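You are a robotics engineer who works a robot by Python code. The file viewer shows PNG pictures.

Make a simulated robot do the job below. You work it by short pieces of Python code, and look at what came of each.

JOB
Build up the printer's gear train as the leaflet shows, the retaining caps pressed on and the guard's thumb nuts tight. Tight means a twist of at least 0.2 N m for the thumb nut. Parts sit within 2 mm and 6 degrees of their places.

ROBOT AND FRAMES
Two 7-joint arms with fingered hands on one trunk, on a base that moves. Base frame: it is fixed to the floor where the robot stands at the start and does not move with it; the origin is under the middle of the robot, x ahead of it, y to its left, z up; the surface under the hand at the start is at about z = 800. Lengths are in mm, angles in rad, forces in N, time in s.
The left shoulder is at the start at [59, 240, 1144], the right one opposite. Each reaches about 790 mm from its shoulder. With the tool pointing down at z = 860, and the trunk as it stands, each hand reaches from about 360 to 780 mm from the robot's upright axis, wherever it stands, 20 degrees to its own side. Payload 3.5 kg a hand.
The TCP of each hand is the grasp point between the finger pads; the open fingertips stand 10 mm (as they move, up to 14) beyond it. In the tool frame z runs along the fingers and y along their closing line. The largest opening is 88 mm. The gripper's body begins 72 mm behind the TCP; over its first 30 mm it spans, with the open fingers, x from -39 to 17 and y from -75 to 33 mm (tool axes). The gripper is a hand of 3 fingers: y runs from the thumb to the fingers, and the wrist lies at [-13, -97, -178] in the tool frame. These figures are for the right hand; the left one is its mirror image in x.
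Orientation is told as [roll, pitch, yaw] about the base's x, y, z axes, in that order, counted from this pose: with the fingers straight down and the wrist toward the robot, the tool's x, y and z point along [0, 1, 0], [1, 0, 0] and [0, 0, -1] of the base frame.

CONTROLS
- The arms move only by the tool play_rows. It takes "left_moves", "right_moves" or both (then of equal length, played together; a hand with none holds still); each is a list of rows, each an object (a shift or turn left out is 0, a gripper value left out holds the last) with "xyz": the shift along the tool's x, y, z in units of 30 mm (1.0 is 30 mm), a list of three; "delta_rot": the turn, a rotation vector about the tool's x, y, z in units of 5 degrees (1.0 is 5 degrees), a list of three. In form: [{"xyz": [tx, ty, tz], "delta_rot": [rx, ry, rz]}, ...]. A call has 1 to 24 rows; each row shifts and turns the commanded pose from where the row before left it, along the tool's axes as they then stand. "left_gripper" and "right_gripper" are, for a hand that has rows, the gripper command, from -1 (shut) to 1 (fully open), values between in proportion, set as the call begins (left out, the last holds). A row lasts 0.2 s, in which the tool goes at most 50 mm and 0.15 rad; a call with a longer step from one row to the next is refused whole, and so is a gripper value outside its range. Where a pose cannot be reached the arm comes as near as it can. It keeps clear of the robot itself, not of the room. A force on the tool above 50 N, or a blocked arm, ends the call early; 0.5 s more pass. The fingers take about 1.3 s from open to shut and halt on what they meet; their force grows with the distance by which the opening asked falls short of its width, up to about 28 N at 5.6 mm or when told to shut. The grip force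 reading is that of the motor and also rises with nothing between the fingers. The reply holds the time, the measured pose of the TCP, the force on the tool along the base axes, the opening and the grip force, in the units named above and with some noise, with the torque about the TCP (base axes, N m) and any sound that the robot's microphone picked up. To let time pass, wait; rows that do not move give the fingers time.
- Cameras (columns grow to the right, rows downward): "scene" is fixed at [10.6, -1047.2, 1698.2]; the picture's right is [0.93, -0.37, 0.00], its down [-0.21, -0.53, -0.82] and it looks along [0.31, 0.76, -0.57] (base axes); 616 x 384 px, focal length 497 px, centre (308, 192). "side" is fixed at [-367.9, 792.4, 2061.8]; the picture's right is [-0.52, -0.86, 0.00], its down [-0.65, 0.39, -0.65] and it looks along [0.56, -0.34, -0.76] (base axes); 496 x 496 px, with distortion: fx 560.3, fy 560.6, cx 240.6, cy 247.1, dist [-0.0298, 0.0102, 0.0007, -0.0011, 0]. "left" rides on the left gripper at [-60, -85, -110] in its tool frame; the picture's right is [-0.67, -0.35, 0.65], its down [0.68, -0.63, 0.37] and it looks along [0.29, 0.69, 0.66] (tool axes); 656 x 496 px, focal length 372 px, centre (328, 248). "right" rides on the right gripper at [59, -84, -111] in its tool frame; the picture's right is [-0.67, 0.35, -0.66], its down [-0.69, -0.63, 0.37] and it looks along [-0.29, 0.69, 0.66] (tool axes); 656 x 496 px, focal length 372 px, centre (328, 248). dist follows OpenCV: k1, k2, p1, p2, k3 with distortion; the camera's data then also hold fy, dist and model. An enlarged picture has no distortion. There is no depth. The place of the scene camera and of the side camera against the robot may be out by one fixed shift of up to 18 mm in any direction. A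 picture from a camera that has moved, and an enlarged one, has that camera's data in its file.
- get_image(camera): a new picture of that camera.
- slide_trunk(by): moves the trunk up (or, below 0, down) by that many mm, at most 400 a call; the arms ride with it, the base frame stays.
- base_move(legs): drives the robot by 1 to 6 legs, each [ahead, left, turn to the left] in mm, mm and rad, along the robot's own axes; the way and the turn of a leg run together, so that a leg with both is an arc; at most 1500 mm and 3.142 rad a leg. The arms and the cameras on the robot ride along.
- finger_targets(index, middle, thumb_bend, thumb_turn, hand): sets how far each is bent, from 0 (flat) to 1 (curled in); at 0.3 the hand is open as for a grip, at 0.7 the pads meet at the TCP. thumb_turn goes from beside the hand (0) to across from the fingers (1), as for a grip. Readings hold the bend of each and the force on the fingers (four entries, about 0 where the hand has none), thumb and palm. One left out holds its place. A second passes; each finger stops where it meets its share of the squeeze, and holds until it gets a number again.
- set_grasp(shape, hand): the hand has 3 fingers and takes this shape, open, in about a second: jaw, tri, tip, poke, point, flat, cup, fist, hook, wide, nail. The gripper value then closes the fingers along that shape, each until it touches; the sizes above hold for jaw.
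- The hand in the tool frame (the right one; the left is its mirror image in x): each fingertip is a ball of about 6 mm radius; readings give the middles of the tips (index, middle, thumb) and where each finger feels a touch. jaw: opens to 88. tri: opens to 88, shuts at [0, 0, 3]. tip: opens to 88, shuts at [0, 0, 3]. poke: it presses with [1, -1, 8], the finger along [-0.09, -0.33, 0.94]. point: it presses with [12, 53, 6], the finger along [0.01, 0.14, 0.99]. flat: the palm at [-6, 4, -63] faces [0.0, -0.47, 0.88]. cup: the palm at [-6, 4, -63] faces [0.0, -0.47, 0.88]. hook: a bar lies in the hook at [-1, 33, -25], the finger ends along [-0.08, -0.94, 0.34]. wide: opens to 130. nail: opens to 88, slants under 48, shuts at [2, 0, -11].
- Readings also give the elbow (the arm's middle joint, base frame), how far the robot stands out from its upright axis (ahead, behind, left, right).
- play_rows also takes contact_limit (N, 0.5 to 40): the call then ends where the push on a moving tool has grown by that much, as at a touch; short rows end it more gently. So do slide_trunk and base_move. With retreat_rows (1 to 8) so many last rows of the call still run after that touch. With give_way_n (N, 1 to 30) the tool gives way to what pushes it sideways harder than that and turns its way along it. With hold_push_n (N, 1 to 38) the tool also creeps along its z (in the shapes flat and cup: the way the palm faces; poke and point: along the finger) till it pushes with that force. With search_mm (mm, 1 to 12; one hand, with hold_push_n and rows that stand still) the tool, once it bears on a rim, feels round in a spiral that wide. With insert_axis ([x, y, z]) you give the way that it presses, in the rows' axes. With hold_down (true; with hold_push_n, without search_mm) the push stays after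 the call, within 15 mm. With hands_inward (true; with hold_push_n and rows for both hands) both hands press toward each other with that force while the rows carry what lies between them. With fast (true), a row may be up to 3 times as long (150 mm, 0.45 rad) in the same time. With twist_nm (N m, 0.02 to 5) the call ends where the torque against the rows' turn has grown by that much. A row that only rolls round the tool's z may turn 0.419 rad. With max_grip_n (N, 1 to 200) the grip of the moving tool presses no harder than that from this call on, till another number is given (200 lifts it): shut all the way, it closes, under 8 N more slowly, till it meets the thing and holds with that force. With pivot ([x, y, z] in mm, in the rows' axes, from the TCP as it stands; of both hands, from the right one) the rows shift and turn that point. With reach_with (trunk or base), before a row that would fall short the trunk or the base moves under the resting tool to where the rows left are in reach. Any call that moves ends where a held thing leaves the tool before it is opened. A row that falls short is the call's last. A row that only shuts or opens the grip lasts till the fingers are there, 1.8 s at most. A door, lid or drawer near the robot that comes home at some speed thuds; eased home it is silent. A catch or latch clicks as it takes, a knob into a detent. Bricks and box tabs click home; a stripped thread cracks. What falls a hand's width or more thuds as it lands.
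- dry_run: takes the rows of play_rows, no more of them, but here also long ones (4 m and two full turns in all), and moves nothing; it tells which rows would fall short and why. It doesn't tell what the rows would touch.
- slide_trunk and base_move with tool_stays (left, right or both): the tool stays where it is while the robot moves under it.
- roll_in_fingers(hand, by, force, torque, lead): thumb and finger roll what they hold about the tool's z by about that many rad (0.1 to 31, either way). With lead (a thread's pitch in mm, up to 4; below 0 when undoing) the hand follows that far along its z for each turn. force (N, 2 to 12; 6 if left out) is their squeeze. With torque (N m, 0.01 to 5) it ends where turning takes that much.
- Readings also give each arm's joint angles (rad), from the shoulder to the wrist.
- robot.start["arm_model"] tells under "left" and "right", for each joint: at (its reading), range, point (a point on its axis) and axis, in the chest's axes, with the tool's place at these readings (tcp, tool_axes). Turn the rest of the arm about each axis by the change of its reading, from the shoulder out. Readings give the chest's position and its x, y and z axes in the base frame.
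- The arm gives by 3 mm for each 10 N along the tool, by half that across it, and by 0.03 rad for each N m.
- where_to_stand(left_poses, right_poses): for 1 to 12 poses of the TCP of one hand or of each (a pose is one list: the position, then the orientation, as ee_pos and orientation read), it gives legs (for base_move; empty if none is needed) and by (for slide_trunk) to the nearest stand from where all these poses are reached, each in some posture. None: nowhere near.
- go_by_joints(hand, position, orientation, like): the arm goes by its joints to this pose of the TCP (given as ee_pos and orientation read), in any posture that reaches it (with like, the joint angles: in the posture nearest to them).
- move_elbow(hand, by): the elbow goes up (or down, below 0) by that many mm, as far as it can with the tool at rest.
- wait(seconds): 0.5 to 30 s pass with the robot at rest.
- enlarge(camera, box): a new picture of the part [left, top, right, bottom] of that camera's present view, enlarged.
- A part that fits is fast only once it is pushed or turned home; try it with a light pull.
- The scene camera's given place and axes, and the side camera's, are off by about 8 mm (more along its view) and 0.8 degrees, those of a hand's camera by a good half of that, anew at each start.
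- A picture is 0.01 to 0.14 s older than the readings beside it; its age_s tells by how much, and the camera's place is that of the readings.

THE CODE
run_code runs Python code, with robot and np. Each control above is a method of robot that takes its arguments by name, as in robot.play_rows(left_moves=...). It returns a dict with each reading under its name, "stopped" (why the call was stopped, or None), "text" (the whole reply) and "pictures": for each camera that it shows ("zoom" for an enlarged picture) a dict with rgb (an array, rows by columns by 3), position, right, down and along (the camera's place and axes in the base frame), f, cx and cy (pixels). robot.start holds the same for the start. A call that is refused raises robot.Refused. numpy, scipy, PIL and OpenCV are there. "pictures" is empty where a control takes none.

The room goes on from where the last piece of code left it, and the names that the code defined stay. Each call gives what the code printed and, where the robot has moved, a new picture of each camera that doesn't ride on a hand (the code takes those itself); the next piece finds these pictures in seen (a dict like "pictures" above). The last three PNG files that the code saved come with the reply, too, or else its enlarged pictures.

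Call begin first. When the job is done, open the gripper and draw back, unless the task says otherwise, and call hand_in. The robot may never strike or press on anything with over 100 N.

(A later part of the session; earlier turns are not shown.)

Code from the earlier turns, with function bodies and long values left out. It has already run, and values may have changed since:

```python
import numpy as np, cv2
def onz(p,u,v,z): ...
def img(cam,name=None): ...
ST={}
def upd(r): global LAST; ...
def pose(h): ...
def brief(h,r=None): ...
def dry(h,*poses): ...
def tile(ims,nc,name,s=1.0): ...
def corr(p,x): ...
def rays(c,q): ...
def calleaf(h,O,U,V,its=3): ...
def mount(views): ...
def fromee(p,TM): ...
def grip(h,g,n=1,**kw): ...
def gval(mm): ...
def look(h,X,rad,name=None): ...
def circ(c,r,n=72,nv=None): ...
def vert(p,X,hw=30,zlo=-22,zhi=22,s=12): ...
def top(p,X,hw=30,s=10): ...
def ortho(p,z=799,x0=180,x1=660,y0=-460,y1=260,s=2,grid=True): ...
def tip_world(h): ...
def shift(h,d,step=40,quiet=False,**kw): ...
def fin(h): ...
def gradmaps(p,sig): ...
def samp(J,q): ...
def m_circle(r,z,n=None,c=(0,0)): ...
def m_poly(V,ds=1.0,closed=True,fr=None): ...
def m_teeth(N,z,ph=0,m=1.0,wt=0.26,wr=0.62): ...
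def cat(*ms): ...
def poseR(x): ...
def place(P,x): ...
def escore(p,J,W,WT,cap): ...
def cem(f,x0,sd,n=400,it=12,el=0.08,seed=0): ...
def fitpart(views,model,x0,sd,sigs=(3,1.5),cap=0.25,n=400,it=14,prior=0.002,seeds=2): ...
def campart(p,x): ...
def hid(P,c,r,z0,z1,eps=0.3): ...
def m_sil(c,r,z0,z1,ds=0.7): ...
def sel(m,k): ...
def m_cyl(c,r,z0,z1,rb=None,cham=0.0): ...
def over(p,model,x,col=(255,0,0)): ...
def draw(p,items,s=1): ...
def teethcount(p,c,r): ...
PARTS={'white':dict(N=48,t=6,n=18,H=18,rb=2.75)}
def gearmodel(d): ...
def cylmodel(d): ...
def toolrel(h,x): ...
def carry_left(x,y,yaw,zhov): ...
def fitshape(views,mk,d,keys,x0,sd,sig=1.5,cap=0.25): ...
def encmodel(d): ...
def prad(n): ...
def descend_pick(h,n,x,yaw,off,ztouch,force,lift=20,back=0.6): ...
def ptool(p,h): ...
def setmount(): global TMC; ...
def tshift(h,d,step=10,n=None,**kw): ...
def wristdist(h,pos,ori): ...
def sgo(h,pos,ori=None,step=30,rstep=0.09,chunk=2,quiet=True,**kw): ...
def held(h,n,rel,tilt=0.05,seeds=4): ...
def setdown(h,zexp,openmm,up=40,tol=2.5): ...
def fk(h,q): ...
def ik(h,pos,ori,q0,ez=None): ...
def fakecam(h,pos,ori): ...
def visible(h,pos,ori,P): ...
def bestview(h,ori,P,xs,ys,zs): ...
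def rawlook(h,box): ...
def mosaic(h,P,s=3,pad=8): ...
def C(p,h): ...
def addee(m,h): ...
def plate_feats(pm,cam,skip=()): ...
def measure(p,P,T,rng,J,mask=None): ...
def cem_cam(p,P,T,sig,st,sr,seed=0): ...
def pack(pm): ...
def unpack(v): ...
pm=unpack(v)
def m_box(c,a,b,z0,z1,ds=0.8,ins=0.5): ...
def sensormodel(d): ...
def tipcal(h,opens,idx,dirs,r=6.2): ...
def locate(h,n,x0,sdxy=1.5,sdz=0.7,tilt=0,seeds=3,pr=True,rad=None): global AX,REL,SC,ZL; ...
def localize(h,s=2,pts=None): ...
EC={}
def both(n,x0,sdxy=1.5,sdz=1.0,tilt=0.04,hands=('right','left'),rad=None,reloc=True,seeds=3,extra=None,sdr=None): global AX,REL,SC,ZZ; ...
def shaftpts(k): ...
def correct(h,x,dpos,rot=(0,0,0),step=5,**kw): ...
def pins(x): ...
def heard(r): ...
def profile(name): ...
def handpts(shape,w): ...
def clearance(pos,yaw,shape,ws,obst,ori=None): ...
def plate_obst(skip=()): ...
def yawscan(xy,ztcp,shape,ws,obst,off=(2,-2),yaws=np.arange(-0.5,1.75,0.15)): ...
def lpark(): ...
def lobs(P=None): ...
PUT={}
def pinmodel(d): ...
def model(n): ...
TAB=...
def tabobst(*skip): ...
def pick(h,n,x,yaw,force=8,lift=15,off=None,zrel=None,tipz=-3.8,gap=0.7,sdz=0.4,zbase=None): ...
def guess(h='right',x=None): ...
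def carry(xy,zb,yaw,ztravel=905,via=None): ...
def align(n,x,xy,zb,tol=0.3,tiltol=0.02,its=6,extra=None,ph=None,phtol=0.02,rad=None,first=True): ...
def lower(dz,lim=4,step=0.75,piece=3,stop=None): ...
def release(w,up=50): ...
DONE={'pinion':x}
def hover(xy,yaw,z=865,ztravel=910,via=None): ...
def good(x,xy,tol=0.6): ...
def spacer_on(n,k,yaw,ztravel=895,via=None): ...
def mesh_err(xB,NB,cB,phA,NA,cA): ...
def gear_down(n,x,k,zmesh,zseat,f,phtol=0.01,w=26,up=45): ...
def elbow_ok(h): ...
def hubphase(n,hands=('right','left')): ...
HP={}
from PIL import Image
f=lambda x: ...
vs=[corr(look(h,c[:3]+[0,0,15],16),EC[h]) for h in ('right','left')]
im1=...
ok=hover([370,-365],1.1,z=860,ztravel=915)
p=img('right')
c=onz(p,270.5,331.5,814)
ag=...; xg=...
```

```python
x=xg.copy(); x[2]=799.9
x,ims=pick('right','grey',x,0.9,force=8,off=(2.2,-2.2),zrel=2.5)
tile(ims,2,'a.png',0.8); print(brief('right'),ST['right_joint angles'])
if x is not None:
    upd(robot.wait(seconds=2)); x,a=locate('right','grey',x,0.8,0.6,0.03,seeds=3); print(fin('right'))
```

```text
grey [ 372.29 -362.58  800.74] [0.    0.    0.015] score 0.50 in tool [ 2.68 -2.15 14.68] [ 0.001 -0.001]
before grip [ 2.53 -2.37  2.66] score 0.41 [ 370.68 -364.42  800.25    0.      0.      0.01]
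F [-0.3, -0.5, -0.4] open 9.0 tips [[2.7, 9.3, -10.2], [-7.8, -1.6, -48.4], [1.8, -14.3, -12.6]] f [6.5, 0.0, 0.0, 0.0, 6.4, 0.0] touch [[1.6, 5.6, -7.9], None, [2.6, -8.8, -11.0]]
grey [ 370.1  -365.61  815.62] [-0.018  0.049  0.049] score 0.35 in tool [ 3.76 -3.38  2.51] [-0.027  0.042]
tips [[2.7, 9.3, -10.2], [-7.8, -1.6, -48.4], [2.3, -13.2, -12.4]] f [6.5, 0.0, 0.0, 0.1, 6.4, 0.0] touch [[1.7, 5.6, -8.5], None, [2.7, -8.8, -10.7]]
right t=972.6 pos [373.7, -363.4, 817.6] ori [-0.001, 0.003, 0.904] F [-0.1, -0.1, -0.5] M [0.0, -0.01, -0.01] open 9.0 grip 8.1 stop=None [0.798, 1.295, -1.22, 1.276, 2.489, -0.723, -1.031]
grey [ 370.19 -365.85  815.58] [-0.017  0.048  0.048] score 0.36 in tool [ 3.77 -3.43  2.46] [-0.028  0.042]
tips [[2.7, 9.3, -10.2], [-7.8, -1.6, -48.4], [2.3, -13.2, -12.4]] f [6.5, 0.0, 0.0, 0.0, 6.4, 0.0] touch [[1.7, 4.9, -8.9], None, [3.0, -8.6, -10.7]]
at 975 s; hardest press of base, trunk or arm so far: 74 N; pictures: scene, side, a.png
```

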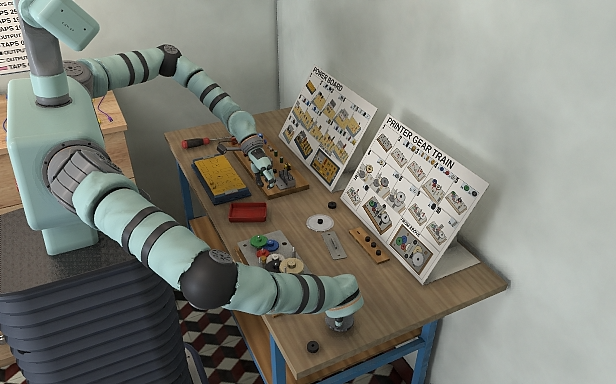

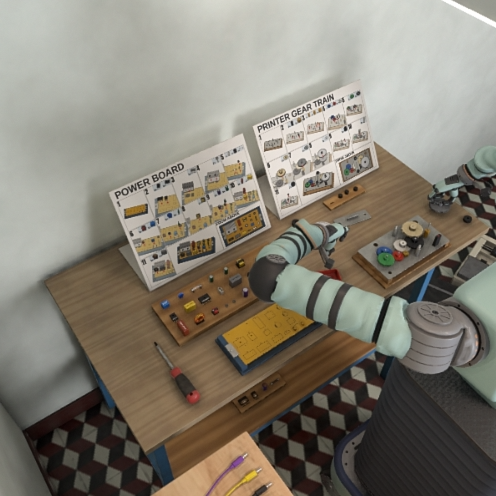

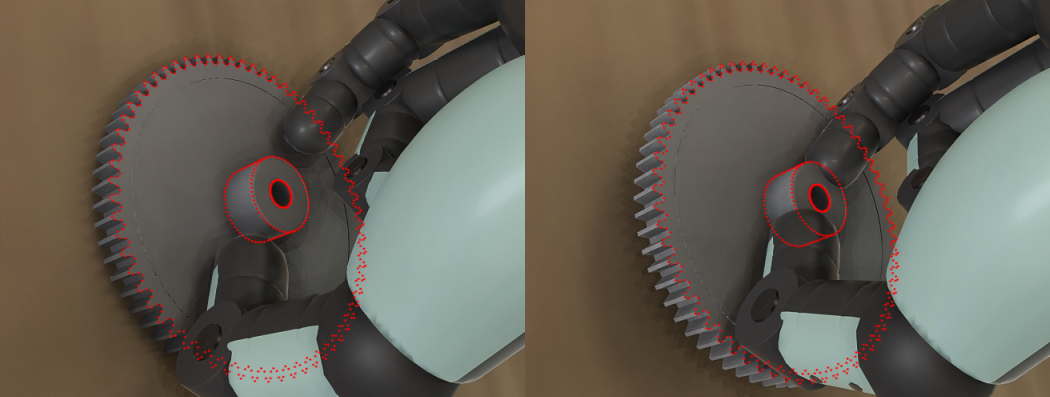

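```python
ph0=x[5]+(1.5-0.9)
ok=carry(pm['grey'],893,1.5,ztravel=910,via=[(320,-280,1.1)]); print(ok,brief('right'),ST['right_joint angles'])
f=lambda x: mesh_err(x,64,pm['grey'],HP['cream'],20,pm['cream'])
if ok:
    x=guess(); x[5]=ph0
    x,ims=align('grey',x,pm['grey'],889.8,extra=shaftpts('grey'),ph=f,tol=0.35); tile(ims,2,'a.png',0.9); print(f(x),fin('right'),brief('right'))
```

```text
tips [[2.7, 9.3, -10.2], [-7.8, -1.6, -48.4], [3.4, -14.0, -11.4]] f [6.3, 0.0, 0.1, 0.1, 6.3, 0.1] touch [[2.4, 4.9, -9.1], None, [3.3, -9.6, -11.3]]
True right t=980.6 pos [294.8, -221.4, 893.6] ori [0.002, 0.001, 1.5] F [0.5, 0.8, -0.4] M [0.02, -0.01, -0.04] open 8.8 grip 8.0 stop=None [0.977, 1.398, -1.264, 1.819, 2.327, -0.902, -0.915]
grey [ 290.1  -225.29  891.85] [-0.041  0.036  0.673] score 0.30 in tool [ 4.33 -3.68  2.12] loc r 0.56/266 l 0.49/448
grey [ 289.91 -225.62  889.93] [-0.007 -0.002  0.709] score 0.28 in tool [ 4.45 -3.92  1.94] loc r 0.56/269 l 0.50/448
grey [ 290.47 -224.9   889.15] [-0.007 -0.003  0.708] score 0.30 in tool [ 4.38 -3.88  1.99] loc r 0.56/270 l 0.49/448
left over [ 0.1   0.19 -0.65] [-0.007 -0.003]
0.007025591176205936 tips [[2.7, 9.3, -10.2], [-7.8, -1.6, -48.4], [3.4, -14.0, -11.4]] f [7.0, 0.1, 0.0, 0.1, 7.0, 0.1] touch [[2.2, 5.1, -9.2], None, [2.7, -8.8, -11.2]] right t=982.0 pos [294.8, -221.5, 892.8] ori [-0.036, -0.038, 1.542] F [0.8, -0.3, -0.5] M [-0.05, -0.01, 0.02] open 8.8 grip 8.1 stop=None
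at 982 s; hardest press of base, trunk or arm so far: 74 N; pictures: scene, side, a.png
```

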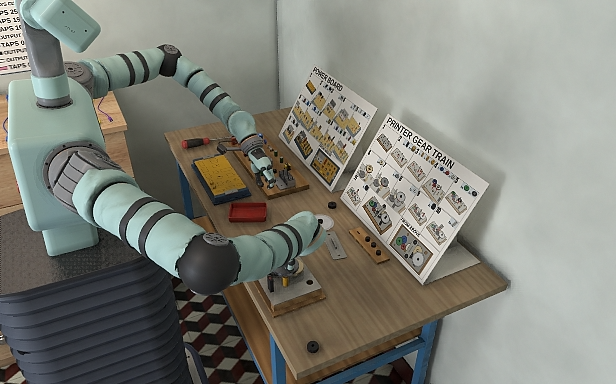

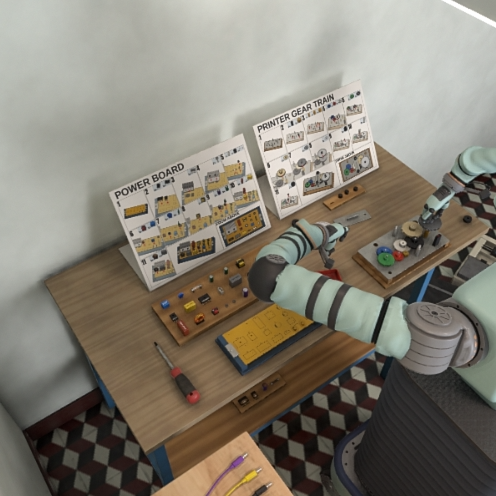

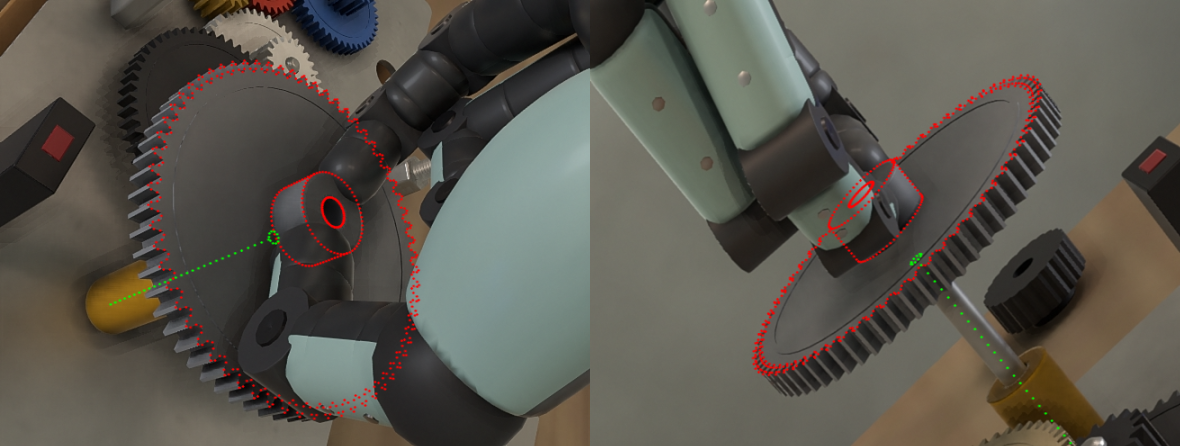

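```python
dz=lower(5,lim=3.5,piece=5)
if dz>3.3:
    dz+=lower(x[2]-dz-871,lim=3.5,step=1.5,piece=7)
x[2]-=dz
x,ims=both('grey',x,0.7,0.8,0.025,seeds=3); print(f(x),fin('right'),brief('right')); tile(ims,2,'a.png',0.9)
```

```text
cmd 5.0 z 887.8 F [-0.5, 0.0, -0.4] [] 
  cmd 7.0 z 880.9 F [0.5, -0.2, 0.7] [] 
  cmd 13.1 z 875.1 F [-0.5, -0.6, -1.3] [] 
grey [ 290.65 -225.29  871.85] [0.001 0.014 0.71 ] score 0.29 in tool [ 4.61 -4.4   2.17] loc r 0.54/259 l 0.50/448
0.005152655800097161 tips [[3.5, 7.7, -10.9], [-7.6, -2.2, -48.6], [2.3, -13.9, -11.5]] f [7.2, 0.0, 0.0, 0.1, 7.1, 0.0] touch [[2.1, 5.1, -8.8], None, [2.4, -10.6, -11.1]] right t=986.6 pos [293.4, -222.0, 875.1] ori [-0.036, -0.038, 1.542] F [-0.5, -0.6, -1.3] M [0.0, 0.01, -0.01] open 8.8 grip 7.5 stop=None
at 987 s; hardest press of base, trunk or arm so far: 74 N; pictures: scene, side, a.png
```

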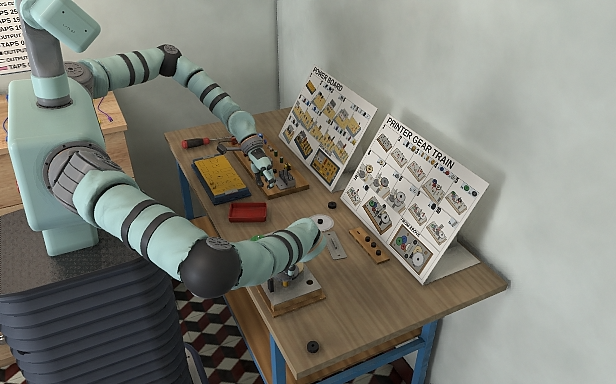

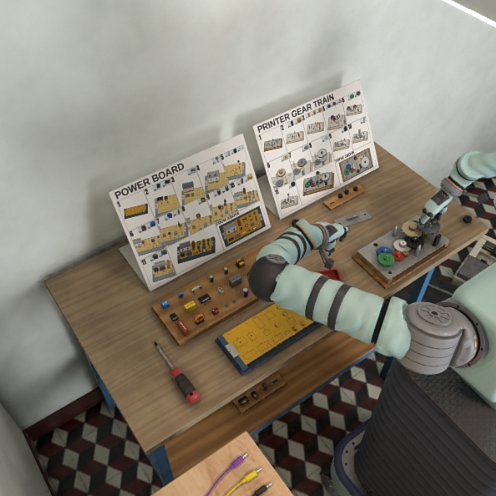

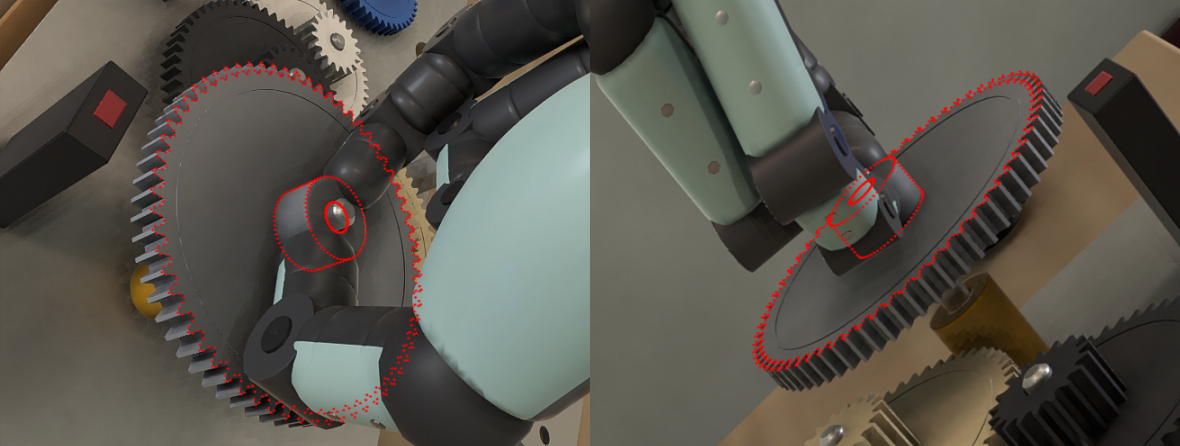

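```python
dz=lower(x[2]-858+2.5,lim=3,piece=4); x[2]-=dz; print(fin('right'))
x,ims=both('grey',x,0.7,0.8,0.025,seeds=3); print(f(x),brief('right')); tile(ims,2,'a.png',0.9)
```

```text
cmd 4.0 z 871.3 F [-0.9, 0.3, 0.0] [] 
  cmd 8.0 z 867.4 F [-1.4, -1.0, 0.5] [] 
  cmd 12.0 z 863.2 F [-1.8, -4.3, 0.1] [] 
  cmd 16.0 z 859.6 F [-1.3, -2.7, 0.7] [] STOP
tips [[3.5, 7.7, -10.9], [-7.6, -2.2, -48.6], [2.0, -13.9, -11.7]] f [6.3, 0.0, 0.0, 0.0, 9.2, 0.0] touch [[2.3, 4.1, -9.9], None, [3.2, -9.3, -9.8]]
grey [ 290.59 -224.99  857.79] [-0.002  0.003  0.714] score 0.28 in tool [ 4.72 -4.67  1.01] loc r 0.53/258 l 0.48/448
0.0009852325169134035 right t=993.1 pos [294.8, -221.8, 859.6] ori [-0.037, -0.04, 1.546] F [-1.3, -2.7, 0.7] M [0.05, 0.01, 0.0] open 9.4 grip 7.9 stop=stopped in row 6 (right hand): the force on the tool changed by as much as was asked; the commanded pose now lies on the row's line, as far along as the tool got
at 993 s; hardest press of base, trunk or arm so far: 74 N; pictures: scene, side, a.png
```

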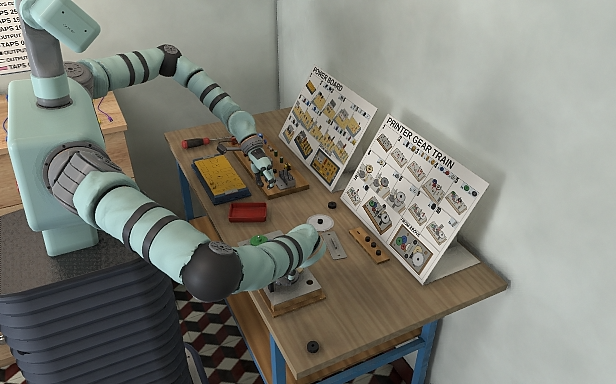

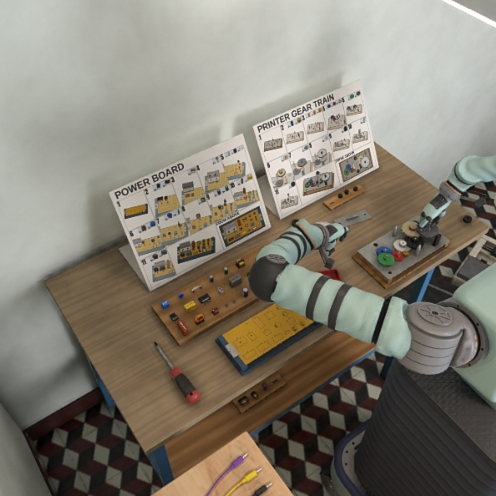

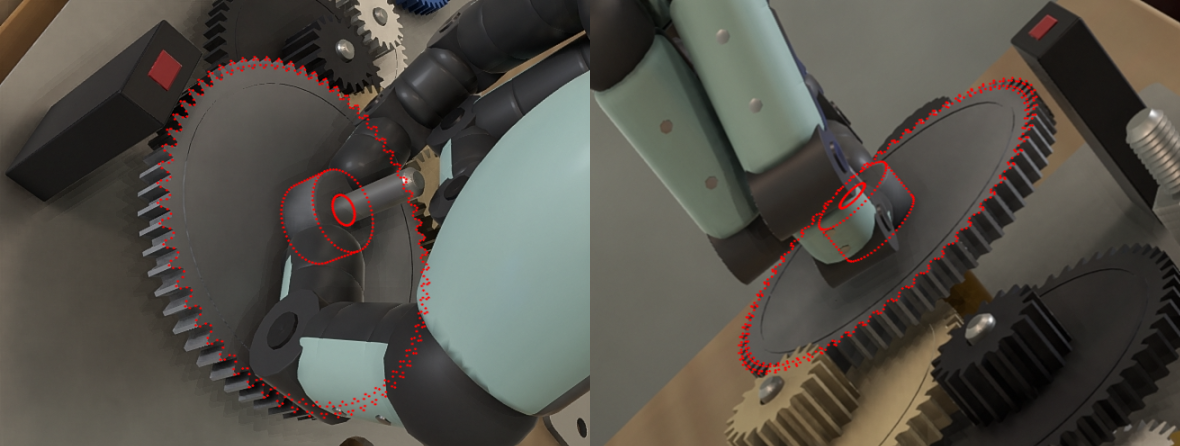

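```python
print(release(26,50))
x,ims=both('grey',[*pm['grey'],858,0,0,x[5]],0.4,0.7,0.01,seeds=5); print(f(x)); DONE['grey']=x
tile(ims,2,'a.png',0.9)
PUT['greyg']=(*pm['grey'][:2],33,864); PUT['greyhub']=(*pm['grey'][:2],7.5,872)
print(TAB['enc'],TAB['enchub'],TAB['nut1'])
for k in ('dark','darkhub'): TAB.pop(k,None)
yawscan([480,3],798,'nail',(10,26),tabobst('enc'),yaws=np.arange(-0.8,1.75,0.15))
yawscan(pm['grey'][:2],870,'nail',(10,26),plate_obst(('grey','spL','greyhub')),yaws=np.arange(-0.8,1.75,0.15))
for yaw in (0.2,0.5,0.8,1.1,1.4): print(yaw,dry('right',([400,-100,915],[0,0,1.0]),([480,3,915],[0,0,yaw]),([480,3,798],[0,0,yaw])).split('\n')[0])
```

```text
True
grey [ 290.5  -224.88  857.76] [-0.001 -0.001  0.728] score 0.46 in tool [ 7.24 -6.83 50.86] loc r 0.59/284 l 0.49/448
-0.012646059315281954
(480, 3, 40, 801.5) (480, 3, 8, 809.5) (548, 62, 13, 812)
-0.80:55.1(guardh0) -0.65:58.3(guardh0) -0.50:62.0(guardh0) -0.35:59.5(nut1) -0.20:53.6(nut1) -0.05:47.4(nut1) 0.10:41.2(nut1) 0.25:35.5(nut1) 0.40:30.9(nut1) 0.55:27.8(nut1) 0.70:26.4(nut1) 0.85:27.1(nut1) 1.00:29.7(nut1) 1.15:33.8(nut1) 1.30:39.2(nut1) 1.45:39.5(guardh0) 1.60:39.5(guardh0)
-0.80:9.6(greyg) -0.65:9.6(greyg) -0.50:9.6(greyg) -0.35:9.2(sensor+4) -0.20:8.0(sensor+4) -0.05:7.8(sensor+4) 0.10:7.8(sensor-4) 0.25:7.8(sensor-4) 0.40:8.5(sensor-4) 0.55:9.6(greyg) 0.70:9.3(creamhub) 0.85:9.0(creamhub) 1.00:9.2(creamhub) 1.15:9.6(greyg) 1.30:9.6(greyg) 1.45:9.6(greyg) 1.60:9.6(greyg)
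0.2 every row is in reach
0.5 every row is in reach
0.8 every row is in reach
1.1 every row is in reach
1.4 right hand would fall short: row 8 (row 8: the arm is stretched; short by 34.0 mm and 0.0 rad; the last pose is in reach with the trunk moved by -100.0 mm; with reach_with the robot looks for a place from which the rows are in reach)
at 998 s; hardest press of base, trunk or arm so far: 74 N; pictures: scene, side, a.png
```

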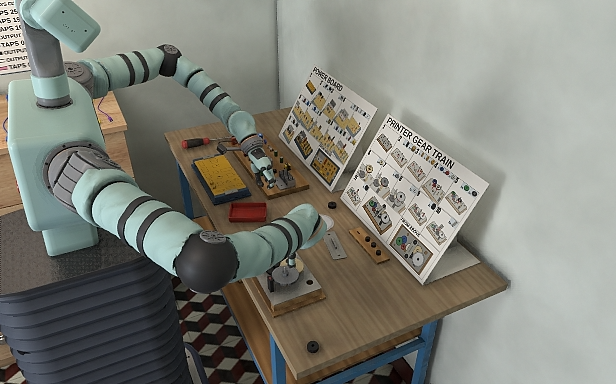

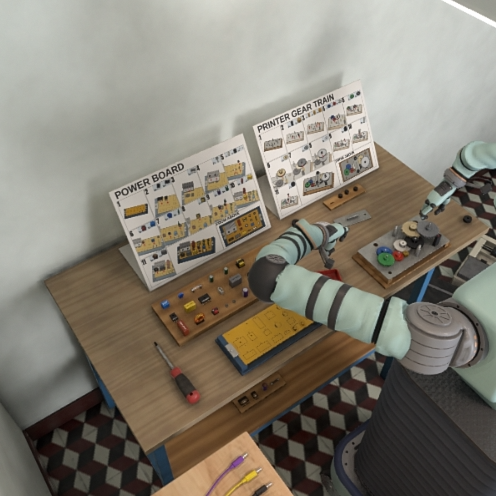

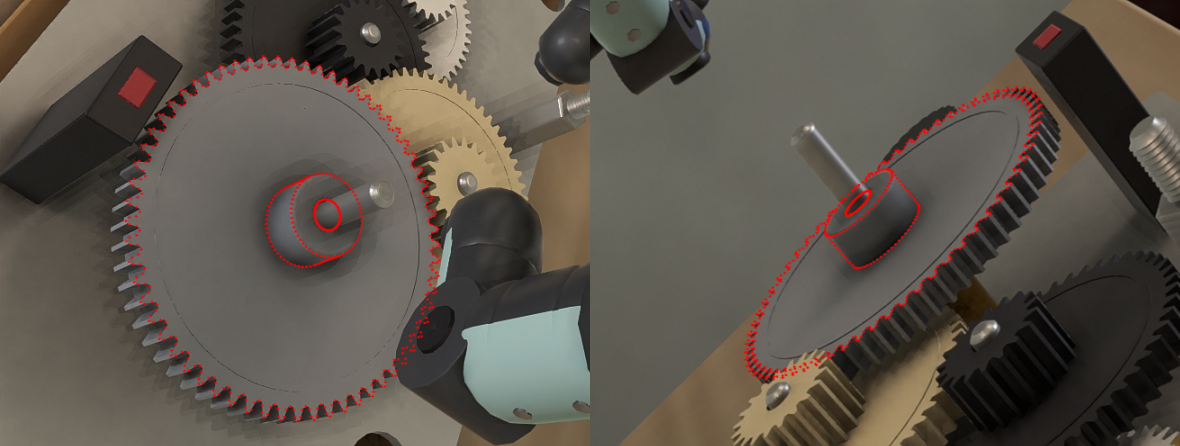

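```python
print(lpark())
grip('right',gval(27),2)
ok=hover([481,4],0.6,z=845,ztravel=915,via=[(380,-120,1.0)]); print(ok,brief('right'),ST['right_joint angles'],ST['right_elbow'])
x,a=locate('right','enc',[480,3,800],3,0.6,seeds=6); tile([a],1,'a.png',1)
```

```text
True
True right t=1011.0 pos [482.5, 4.9, 846.5] ori [-0.002, -0.001, 0.602] F [0.3, 0.0, -0.2] M [0.0, 0.04, 0.01] open 27.7 grip 0.0 stop=None [1.339, 0.536, -1.52, 1.094, 1.34, -0.677, 0.709] [221.2, -250.4, 1135.4]
enc [480.81   4.35 799.55] [0. 0. 0.] score 0.78 in tool [-0.65 -2.57 45.9 ] [0.001 0.001]
at 1011 s; hardest press of base, trunk or arm so far: 74 N; pictures: scene, side, a.png
```

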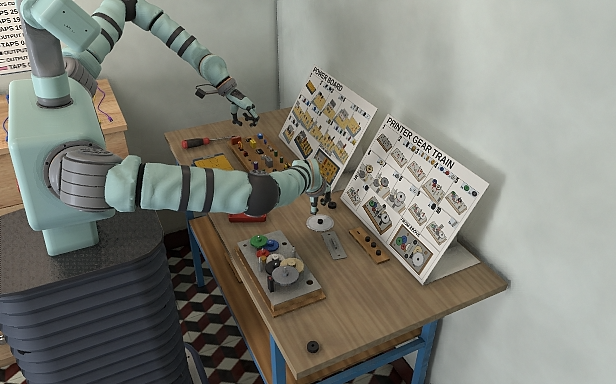

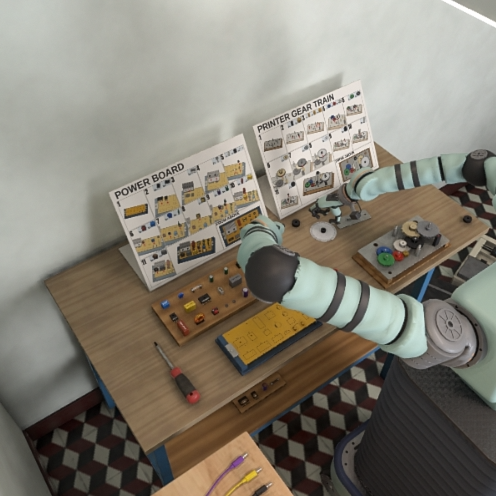

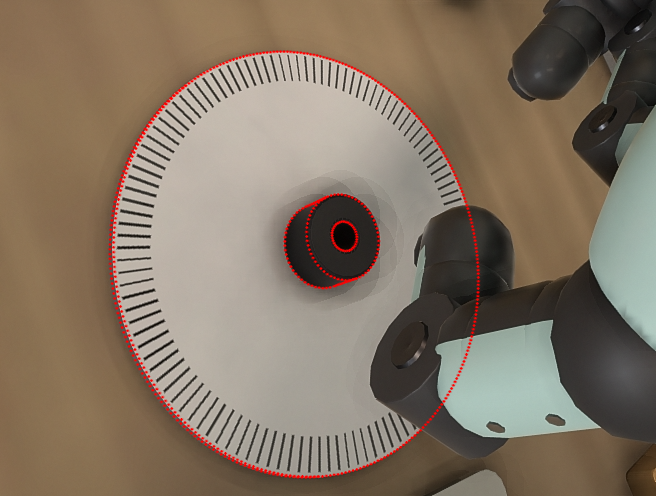

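```python
x[2]=799.8
x,ims=pick('right','enc',x,0.6,force=8,off=(1.9,-2.2),zrel=-1.8)
tile(ims,2,'a.png',0.8); print(brief('right'))
if x is not None:
    upd(robot.wait(seconds=2)); x,a=locate('right','enc',x,0.8,0.6,0.03,seeds=3); print(fin('right'))
```

```text
enc [481.65   2.87 801.12] [0. 0. 0.] score 0.64 in tool [ 0.19 -3.43  9.98] [ 0.004 -0.003]
before grip [ 1.98 -2.01 -2.25] score 0.56 [480.53   3.31 800.07   0.     0.     0.  ]
F [-0.5, 0.7, -0.3] open 10.7 tips [[1.9, 9.2, -10.0], [-8.0, -1.8, -49.0], [2.0, -13.3, -12.1]] f [6.1, 0.0, 0.1, 0.0, 6.1, 0.0] touch [[1.0, 5.6, -7.4], None, [-0.2, -10.4, -10.0]]
enc [480.22   3.43 815.03] [0.044 0.065 0.   ] score 0.58 in tool [ 1.79 -3.19 -2.33] [-0.072  0.027]
tips [[1.9, 9.2, -10.0], [-8.0, -1.8, -49.0], [2.0, -13.3, -12.1]] f [5.8, 0.0, 0.0, 0.1, 5.9, 0.2] touch [[1.0, 6.1, -8.2], None, [0.1, -10.1, -8.9]]
right t=1017.5 pos [482.4, 3.6, 812.1] ori [0.0, 0.001, 0.594] F [-0.9, 0.6, -0.5] M [0.03, 0.01, 0.04] open 10.7 grip 8.2 stop=None
enc [480.24   3.42 814.96] [0.045 0.066 0.   ] score 0.59 in tool [ 1.79 -3.2  -2.32] [-0.072  0.027]
tips [[1.9, 9.2, -10.0], [-8.0, -1.8, -49.0], [2.0, -13.3, -12.1]] f [5.8, 0.0, 0.0, 0.1, 5.7, 0.0] touch [[0.6, 6.3, -7.9], None, [0.0, -10.2, -8.6]]
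at 1019 s; hardest press of base, trunk or arm so far: 74 N; pictures: scene, side, a.png
```

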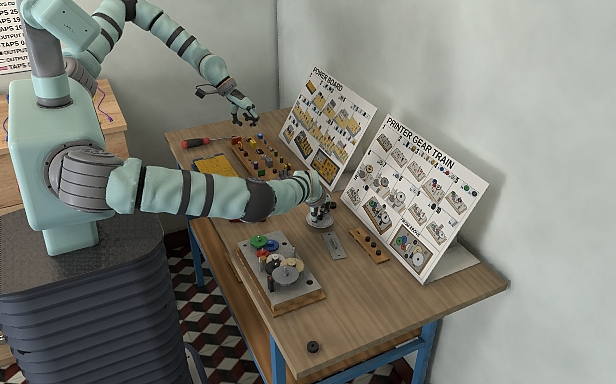

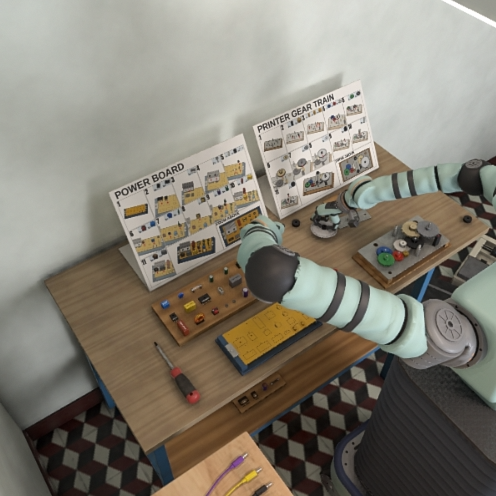

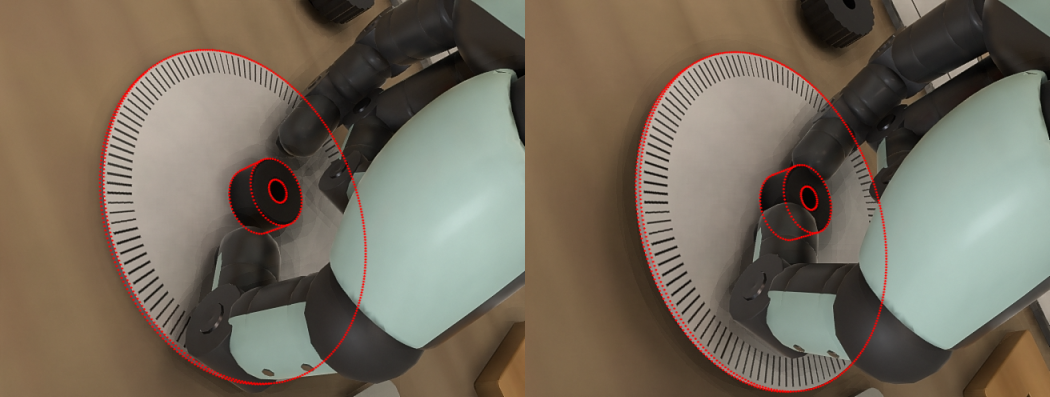

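```python
ok=carry(pm['grey'],895,1.0,ztravel=905); print(ok,brief('right'),ST['right_joint angles'])
if ok:
    x=guess()
    x,ims=align('enc',x,pm['grey'],889.8,extra=shaftpts('grey'),tol=0.35); tile(ims,2,'a.png',0.9); print(fin('right'),brief('right'))
```

```text
tips [[2.8, 9.9, -11.0], [-8.0, -1.8, -49.0], [2.9, -14.2, -11.3]] f [7.0, 0.0, 0.0, 0.0, 6.8, 0.1] touch [[1.2, 6.1, -6.6], None, [1.8, -10.3, -9.7]]
True right t=1030.0 pos [293.7, -222.5, 892.1] ori [0.004, 0.001, 1.001] F [0.1, -0.5, 0.5] M [0.0, -0.01, 0.04] open 9.7 grip 8.3 stop=None [1.159, 1.499, -1.58, 2.016, 1.728, -0.429, -0.187]
enc [ 289.87 -224.28  892.75] [0.124 0.28  0.   ] score 0.38 in tool [ 2.71 -3.1  -1.68] loc r 0.57/362 l 0.48/448
enc [ 289.91 -223.95  889.56] [0.05  0.076 0.   ] score 0.42 in tool [ 3.05 -3.15 -1.97] loc r 0.55/276 l 0.49/448
enc [ 290.49 -225.26  890.17] [0.009 0.012 0.   ] score 0.51 in tool [ 3.14 -3.17 -1.99] loc r 0.55/275 l 0.49/448
left over [ 0.12 -0.18  0.37] [0.009 0.012]
tips [[2.3, 8.9, -10.4], [-8.0, -1.8, -49.0], [1.1, -13.6, -12.2]] f [5.9, 0.0, 0.0, 0.1, 6.0, 0.0] touch [[1.0, 4.9, -9.0], None, [0.7, -8.9, -7.9]] right t=1033.2 pos [295.3, -224.9, 890.6] ori [-0.391, -0.045, 1.011] F [0.8, 0.1, 0.1] M [-0.01, 0.01, -0.03] open 9.1 grip 8.3 stop=None
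at 1033 s; hardest press of base, trunk or arm so far: 74 N; pictures: scene, side, a.png
```

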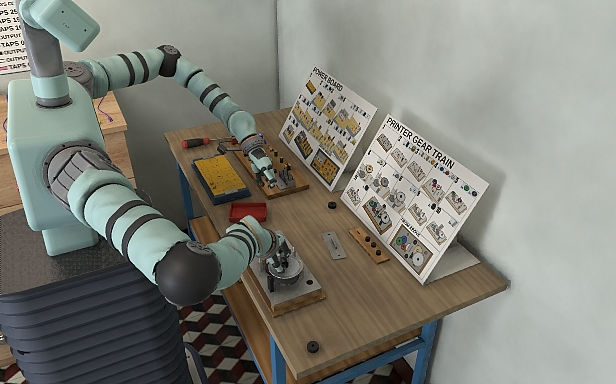

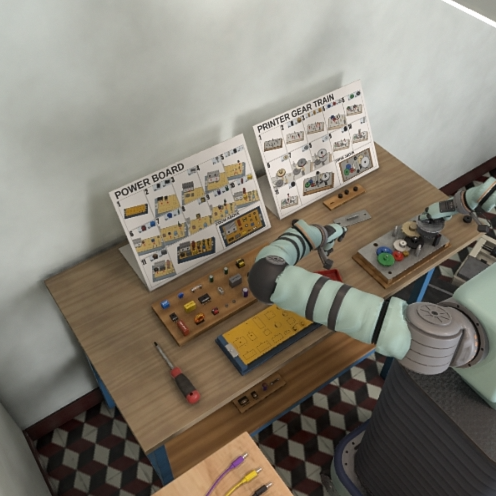

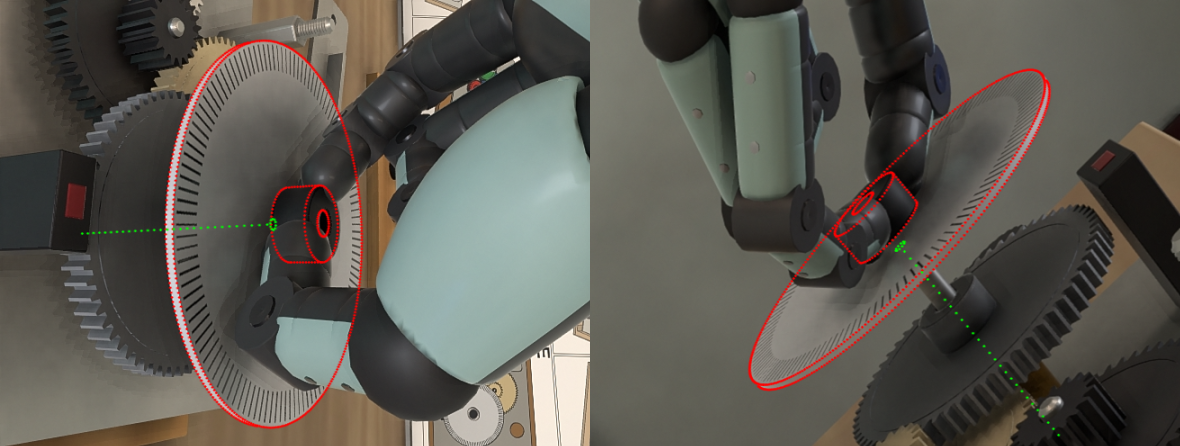

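```python
dz=lower(6,lim=3.5,piece=3)
x[2]-=dz
x,ims=both('enc',x,0.7,0.8,0.025,seeds=3); print(fin('right'))
if x[2]<886 and np.abs(x[3:5]).max()<0.06:
    dz=lower(x[2]-871.8+2,lim=3.5,piece=4); x[2]-=dz
    x,im2=both('enc',x,0.7,0.8,0.025,seeds=3); ims+=im2
print(fin('right'),brief('right')); tile(ims,2,'a.png',0.8)
```

```text
cmd 3.0 z 887.7 F [0.5, -1.1, 0.9] [] 
  cmd 6.0 z 882.2 F [-0.6, -0.8, -0.1] [] 
enc [ 290.61 -224.97  883.09] [ 0.004 -0.091  0.   ] score 0.48 in tool [ 2.63 -3.13 -1.8 ] loc r 0.56/261 l 0.49/448
tips [[2.3, 8.9, -10.4], [-8.0, -1.8, -49.0], [3.7, -12.8, -10.8]] f [5.6, 0.1, 0.0, 0.0, 6.4, 0.0] touch [[1.2, 6.2, -8.5], None, [0.9, -8.7, -8.1]]
tips [[2.3, 8.9, -10.4], [-8.0, -1.8, -49.0], [3.7, -12.8, -10.8]] f [5.6, 0.1, 0.0, 0.0, 6.4, 0.0] touch [[1.2, 6.2, -8.5], None, [0.9, -8.7, -8.1]] right t=1035.4 pos [295.3, -223.6, 882.2] ori [-0.389, -0.044, 1.012] F [-0.6, -0.8, -0.1] M [0.0, 0.03, 0.0] open 8.6 grip 8.4 stop=None
at 1035 s; hardest press of base, trunk or arm so far: 74 N; pictures: scene, side, a.png
```

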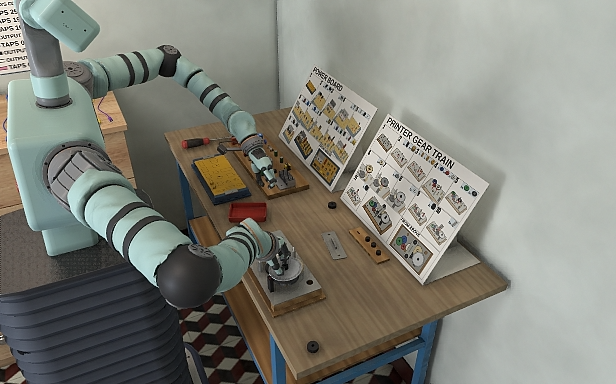

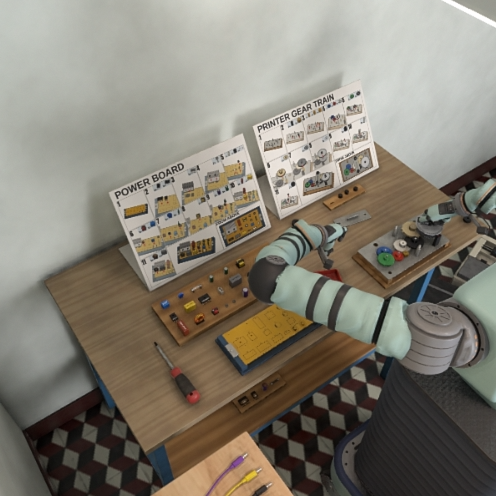

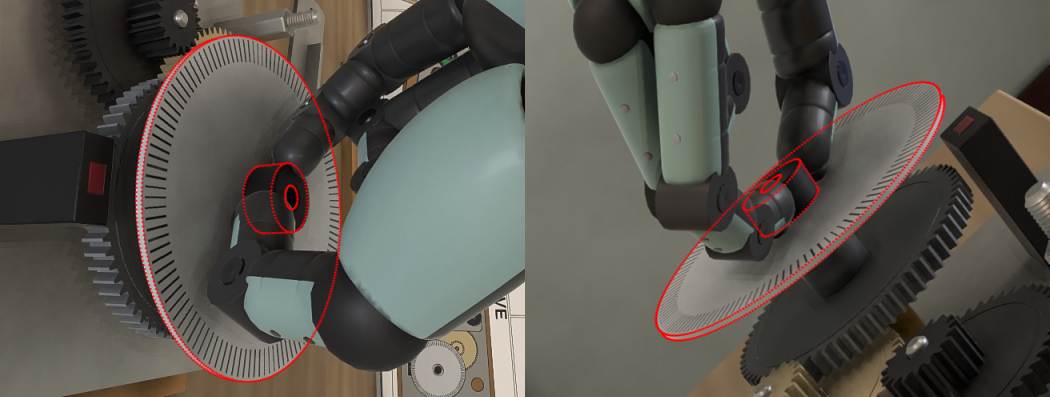

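```python
x=correct('right',x,[-0.2,-0.3,0],[0,0.06,0],contact_limit=4)
dz=lower(x[2]-871.8+2,lim=3.5,piece=4); x[2]-=dz; x[3:5]=0
x,ims=both('enc',x,0.7,0.8,0.03,seeds=3)
print(fin('right'),brief('right')); tile(ims,2,'a.png',0.9)
```

```text
cmd 4.0 z 880.5 F [1.7, -0.4, -0.2] [] 
  cmd 8.0 z 877.2 F [-1.0, 0.5, 0.9] [] 
  cmd 12.0 z 871.9 F [0.2, 0.1, 0.1] [] 
  cmd 13.3 z 871.7 F [0.2, 0.4, 0.4] [] 
enc [ 290.07 -225.21  871.85] [ 0.006 -0.001  0.   ] score 0.51 in tool [ 2.66 -3.02 -1.57] loc r 0.56/253 l 0.49/448
tips [[2.3, 8.9, -10.4], [-8.0, -1.8, -49.0], [2.9, -12.5, -11.2]] f [6.8, 0.1, 0.1, 0.0, 6.6, 0.0] touch [[0.9, 6.6, -8.1], None, [1.2, -9.3, -7.9]] right t=1041.3 pos [292.6, -224.3, 871.7] ori [-0.338, -0.015, 1.01] F [0.2, 0.4, 0.4] M [0.0, 0.0, 0.02] open 8.5 grip 8.0 stop=None
at 1041 s; hardest press of base, trunk or arm so far: 74 N; pictures: scene, side, a.png
```

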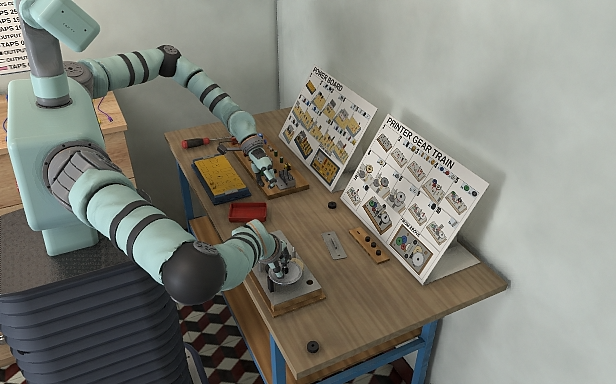

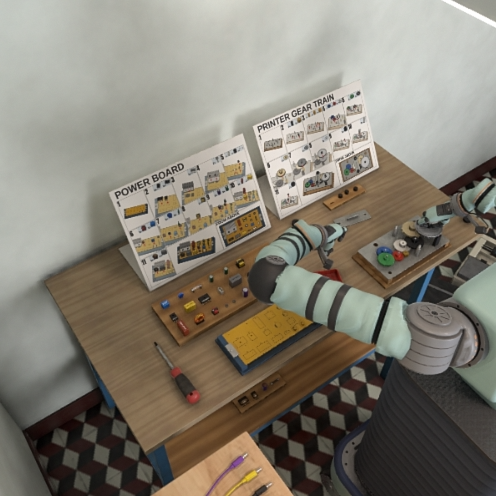

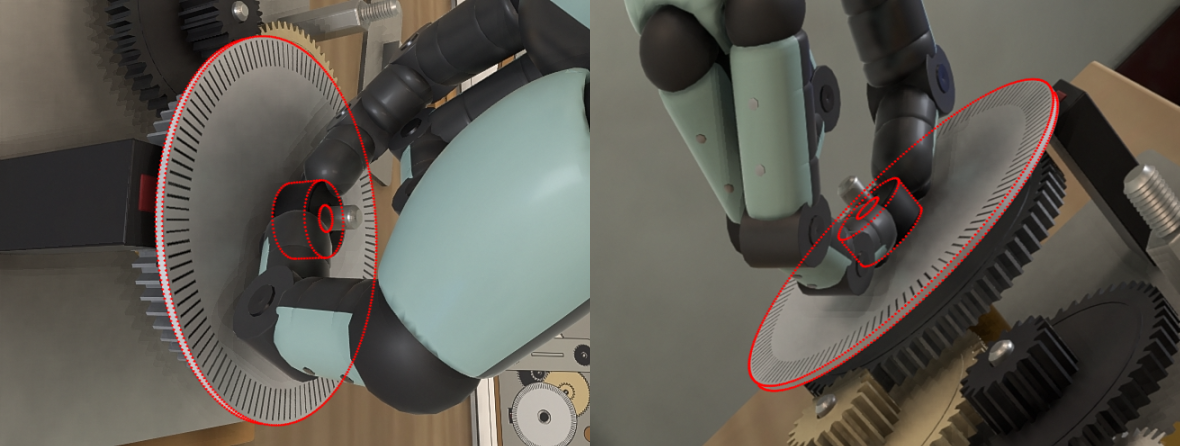

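```python
dz=lower(3,lim=4,step=0.5,piece=1.5)
print(release(27,50))
x,ims=both('enc',[*pm['grey'],871.8,0,0,0],0.4,0.7,0.01,seeds=4); DONE['enc']=x; tile(ims,2,'a.png',0.9)
PUT['enc']=(*pm['grey'][:2],40,873.3); PUT['enchub']=(*pm['grey'][:2],8,881.3)
for k in ('enc','enchub'): TAB.pop(k,None)
```

```text
cmd 1.5 z 871.1 F [-0.7, -0.2, 0.9] [] STOP
True
enc [ 290.56 -225.35  871.64] [-0.002 -0.     0.   ] score 0.72 in tool [19.41 -3.65 45.65] loc r 0.45/359 l 0.49/448
at 1048 s; hardest press of base, trunk or arm so far: 74 N; pictures: scene, side, a.png
```

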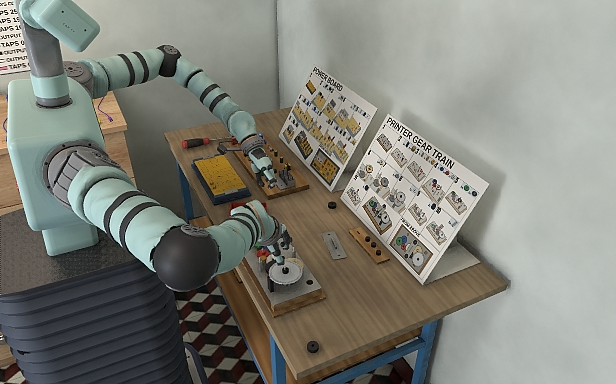

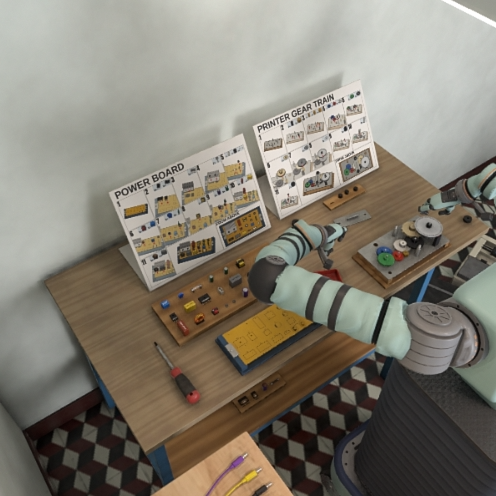

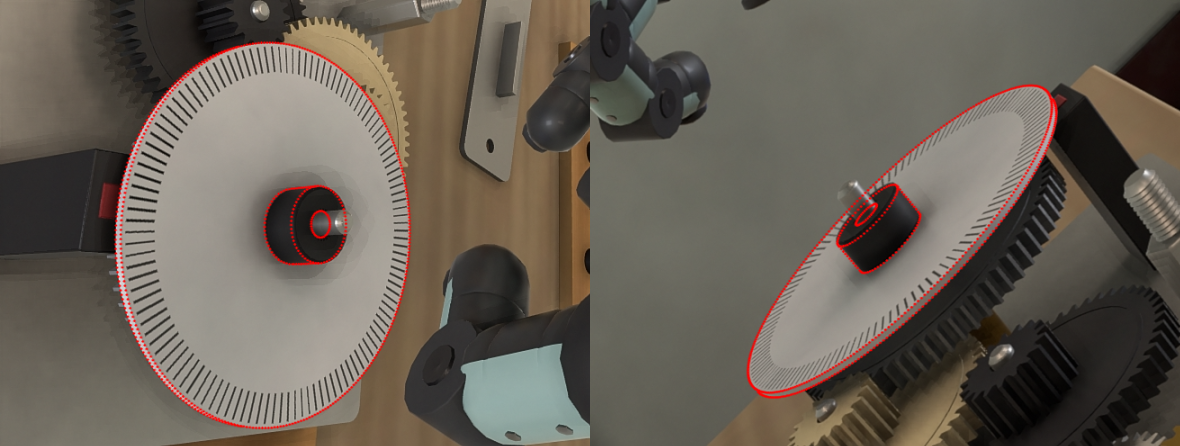

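```python
p=pose('right')[0]
print(sgo('right',[p[0],p[1],925],[0,0,0.9],chunk=4))
print(lpark())
for yaw in (0.0,0.3,0.6,0.9): print(yaw,dry('right',([450,-160,915],[0,0,0.5]),([569,-157,880],[0,0,yaw]),([569,-157,805],[0,0,yaw])).split('\n')[0])
ok=hover([540,-160],0.4,z=875,ztravel=915); print(ok,brief('right'),ST['right_joint angles'],ST['right_elbow'])
p=img('right'); Image.fromarray(np.asarray(p['rgb']).astype('uint8')).save('a.png')
z=look('right',[569,-158,810],50); Image.fromarray(np.asarray(z['rgb']).astype('uint8')).save('b.png')
```

```text
True
True
0.0 every row is in reach
0.3 right hand would fall short: row 8 (row 8: the arm is stretched; short by 15.0 mm and 0.0 rad; the last pose is in reach with the trunk moved by -100.0 mm; with reach_with the robot looks for a place from which the rows are in reach)
0.6 right hand would fall short: row 7, 8 (row 7: the arm is stretched; short by 21.0 mm and 0.0 rad; the last pose is in reach with the trunk moved by -100.0 mm; with reach_with the robot looks for a place from which the rows are in reach)
0.9 right hand would fall short: row 6, 7, 8 (row 6: the arm is stretched; short by 16.0 mm and 0.052 rad; the last pose is in reach with the trunk moved by -150.0 mm; with reach_with the robot looks for a place from which the rows are in reach)
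True right t=1059.5 pos [539.5, -157.6, 873.4] ori [-0.003, 0.006, 0.405] F [0.8, -0.5, 0.4] M [-0.02, 0.01, 0.0] open 27.9 grip 0.1 stop=None [1.293, 0.763, -1.445, 0.977, 1.621, -0.677, 0.4] [205.8, -318.4, 1153.9]
at 1059 s; hardest press of base, trunk or arm so far: 74 N; pictures: scene, side, a.png, b.png
```

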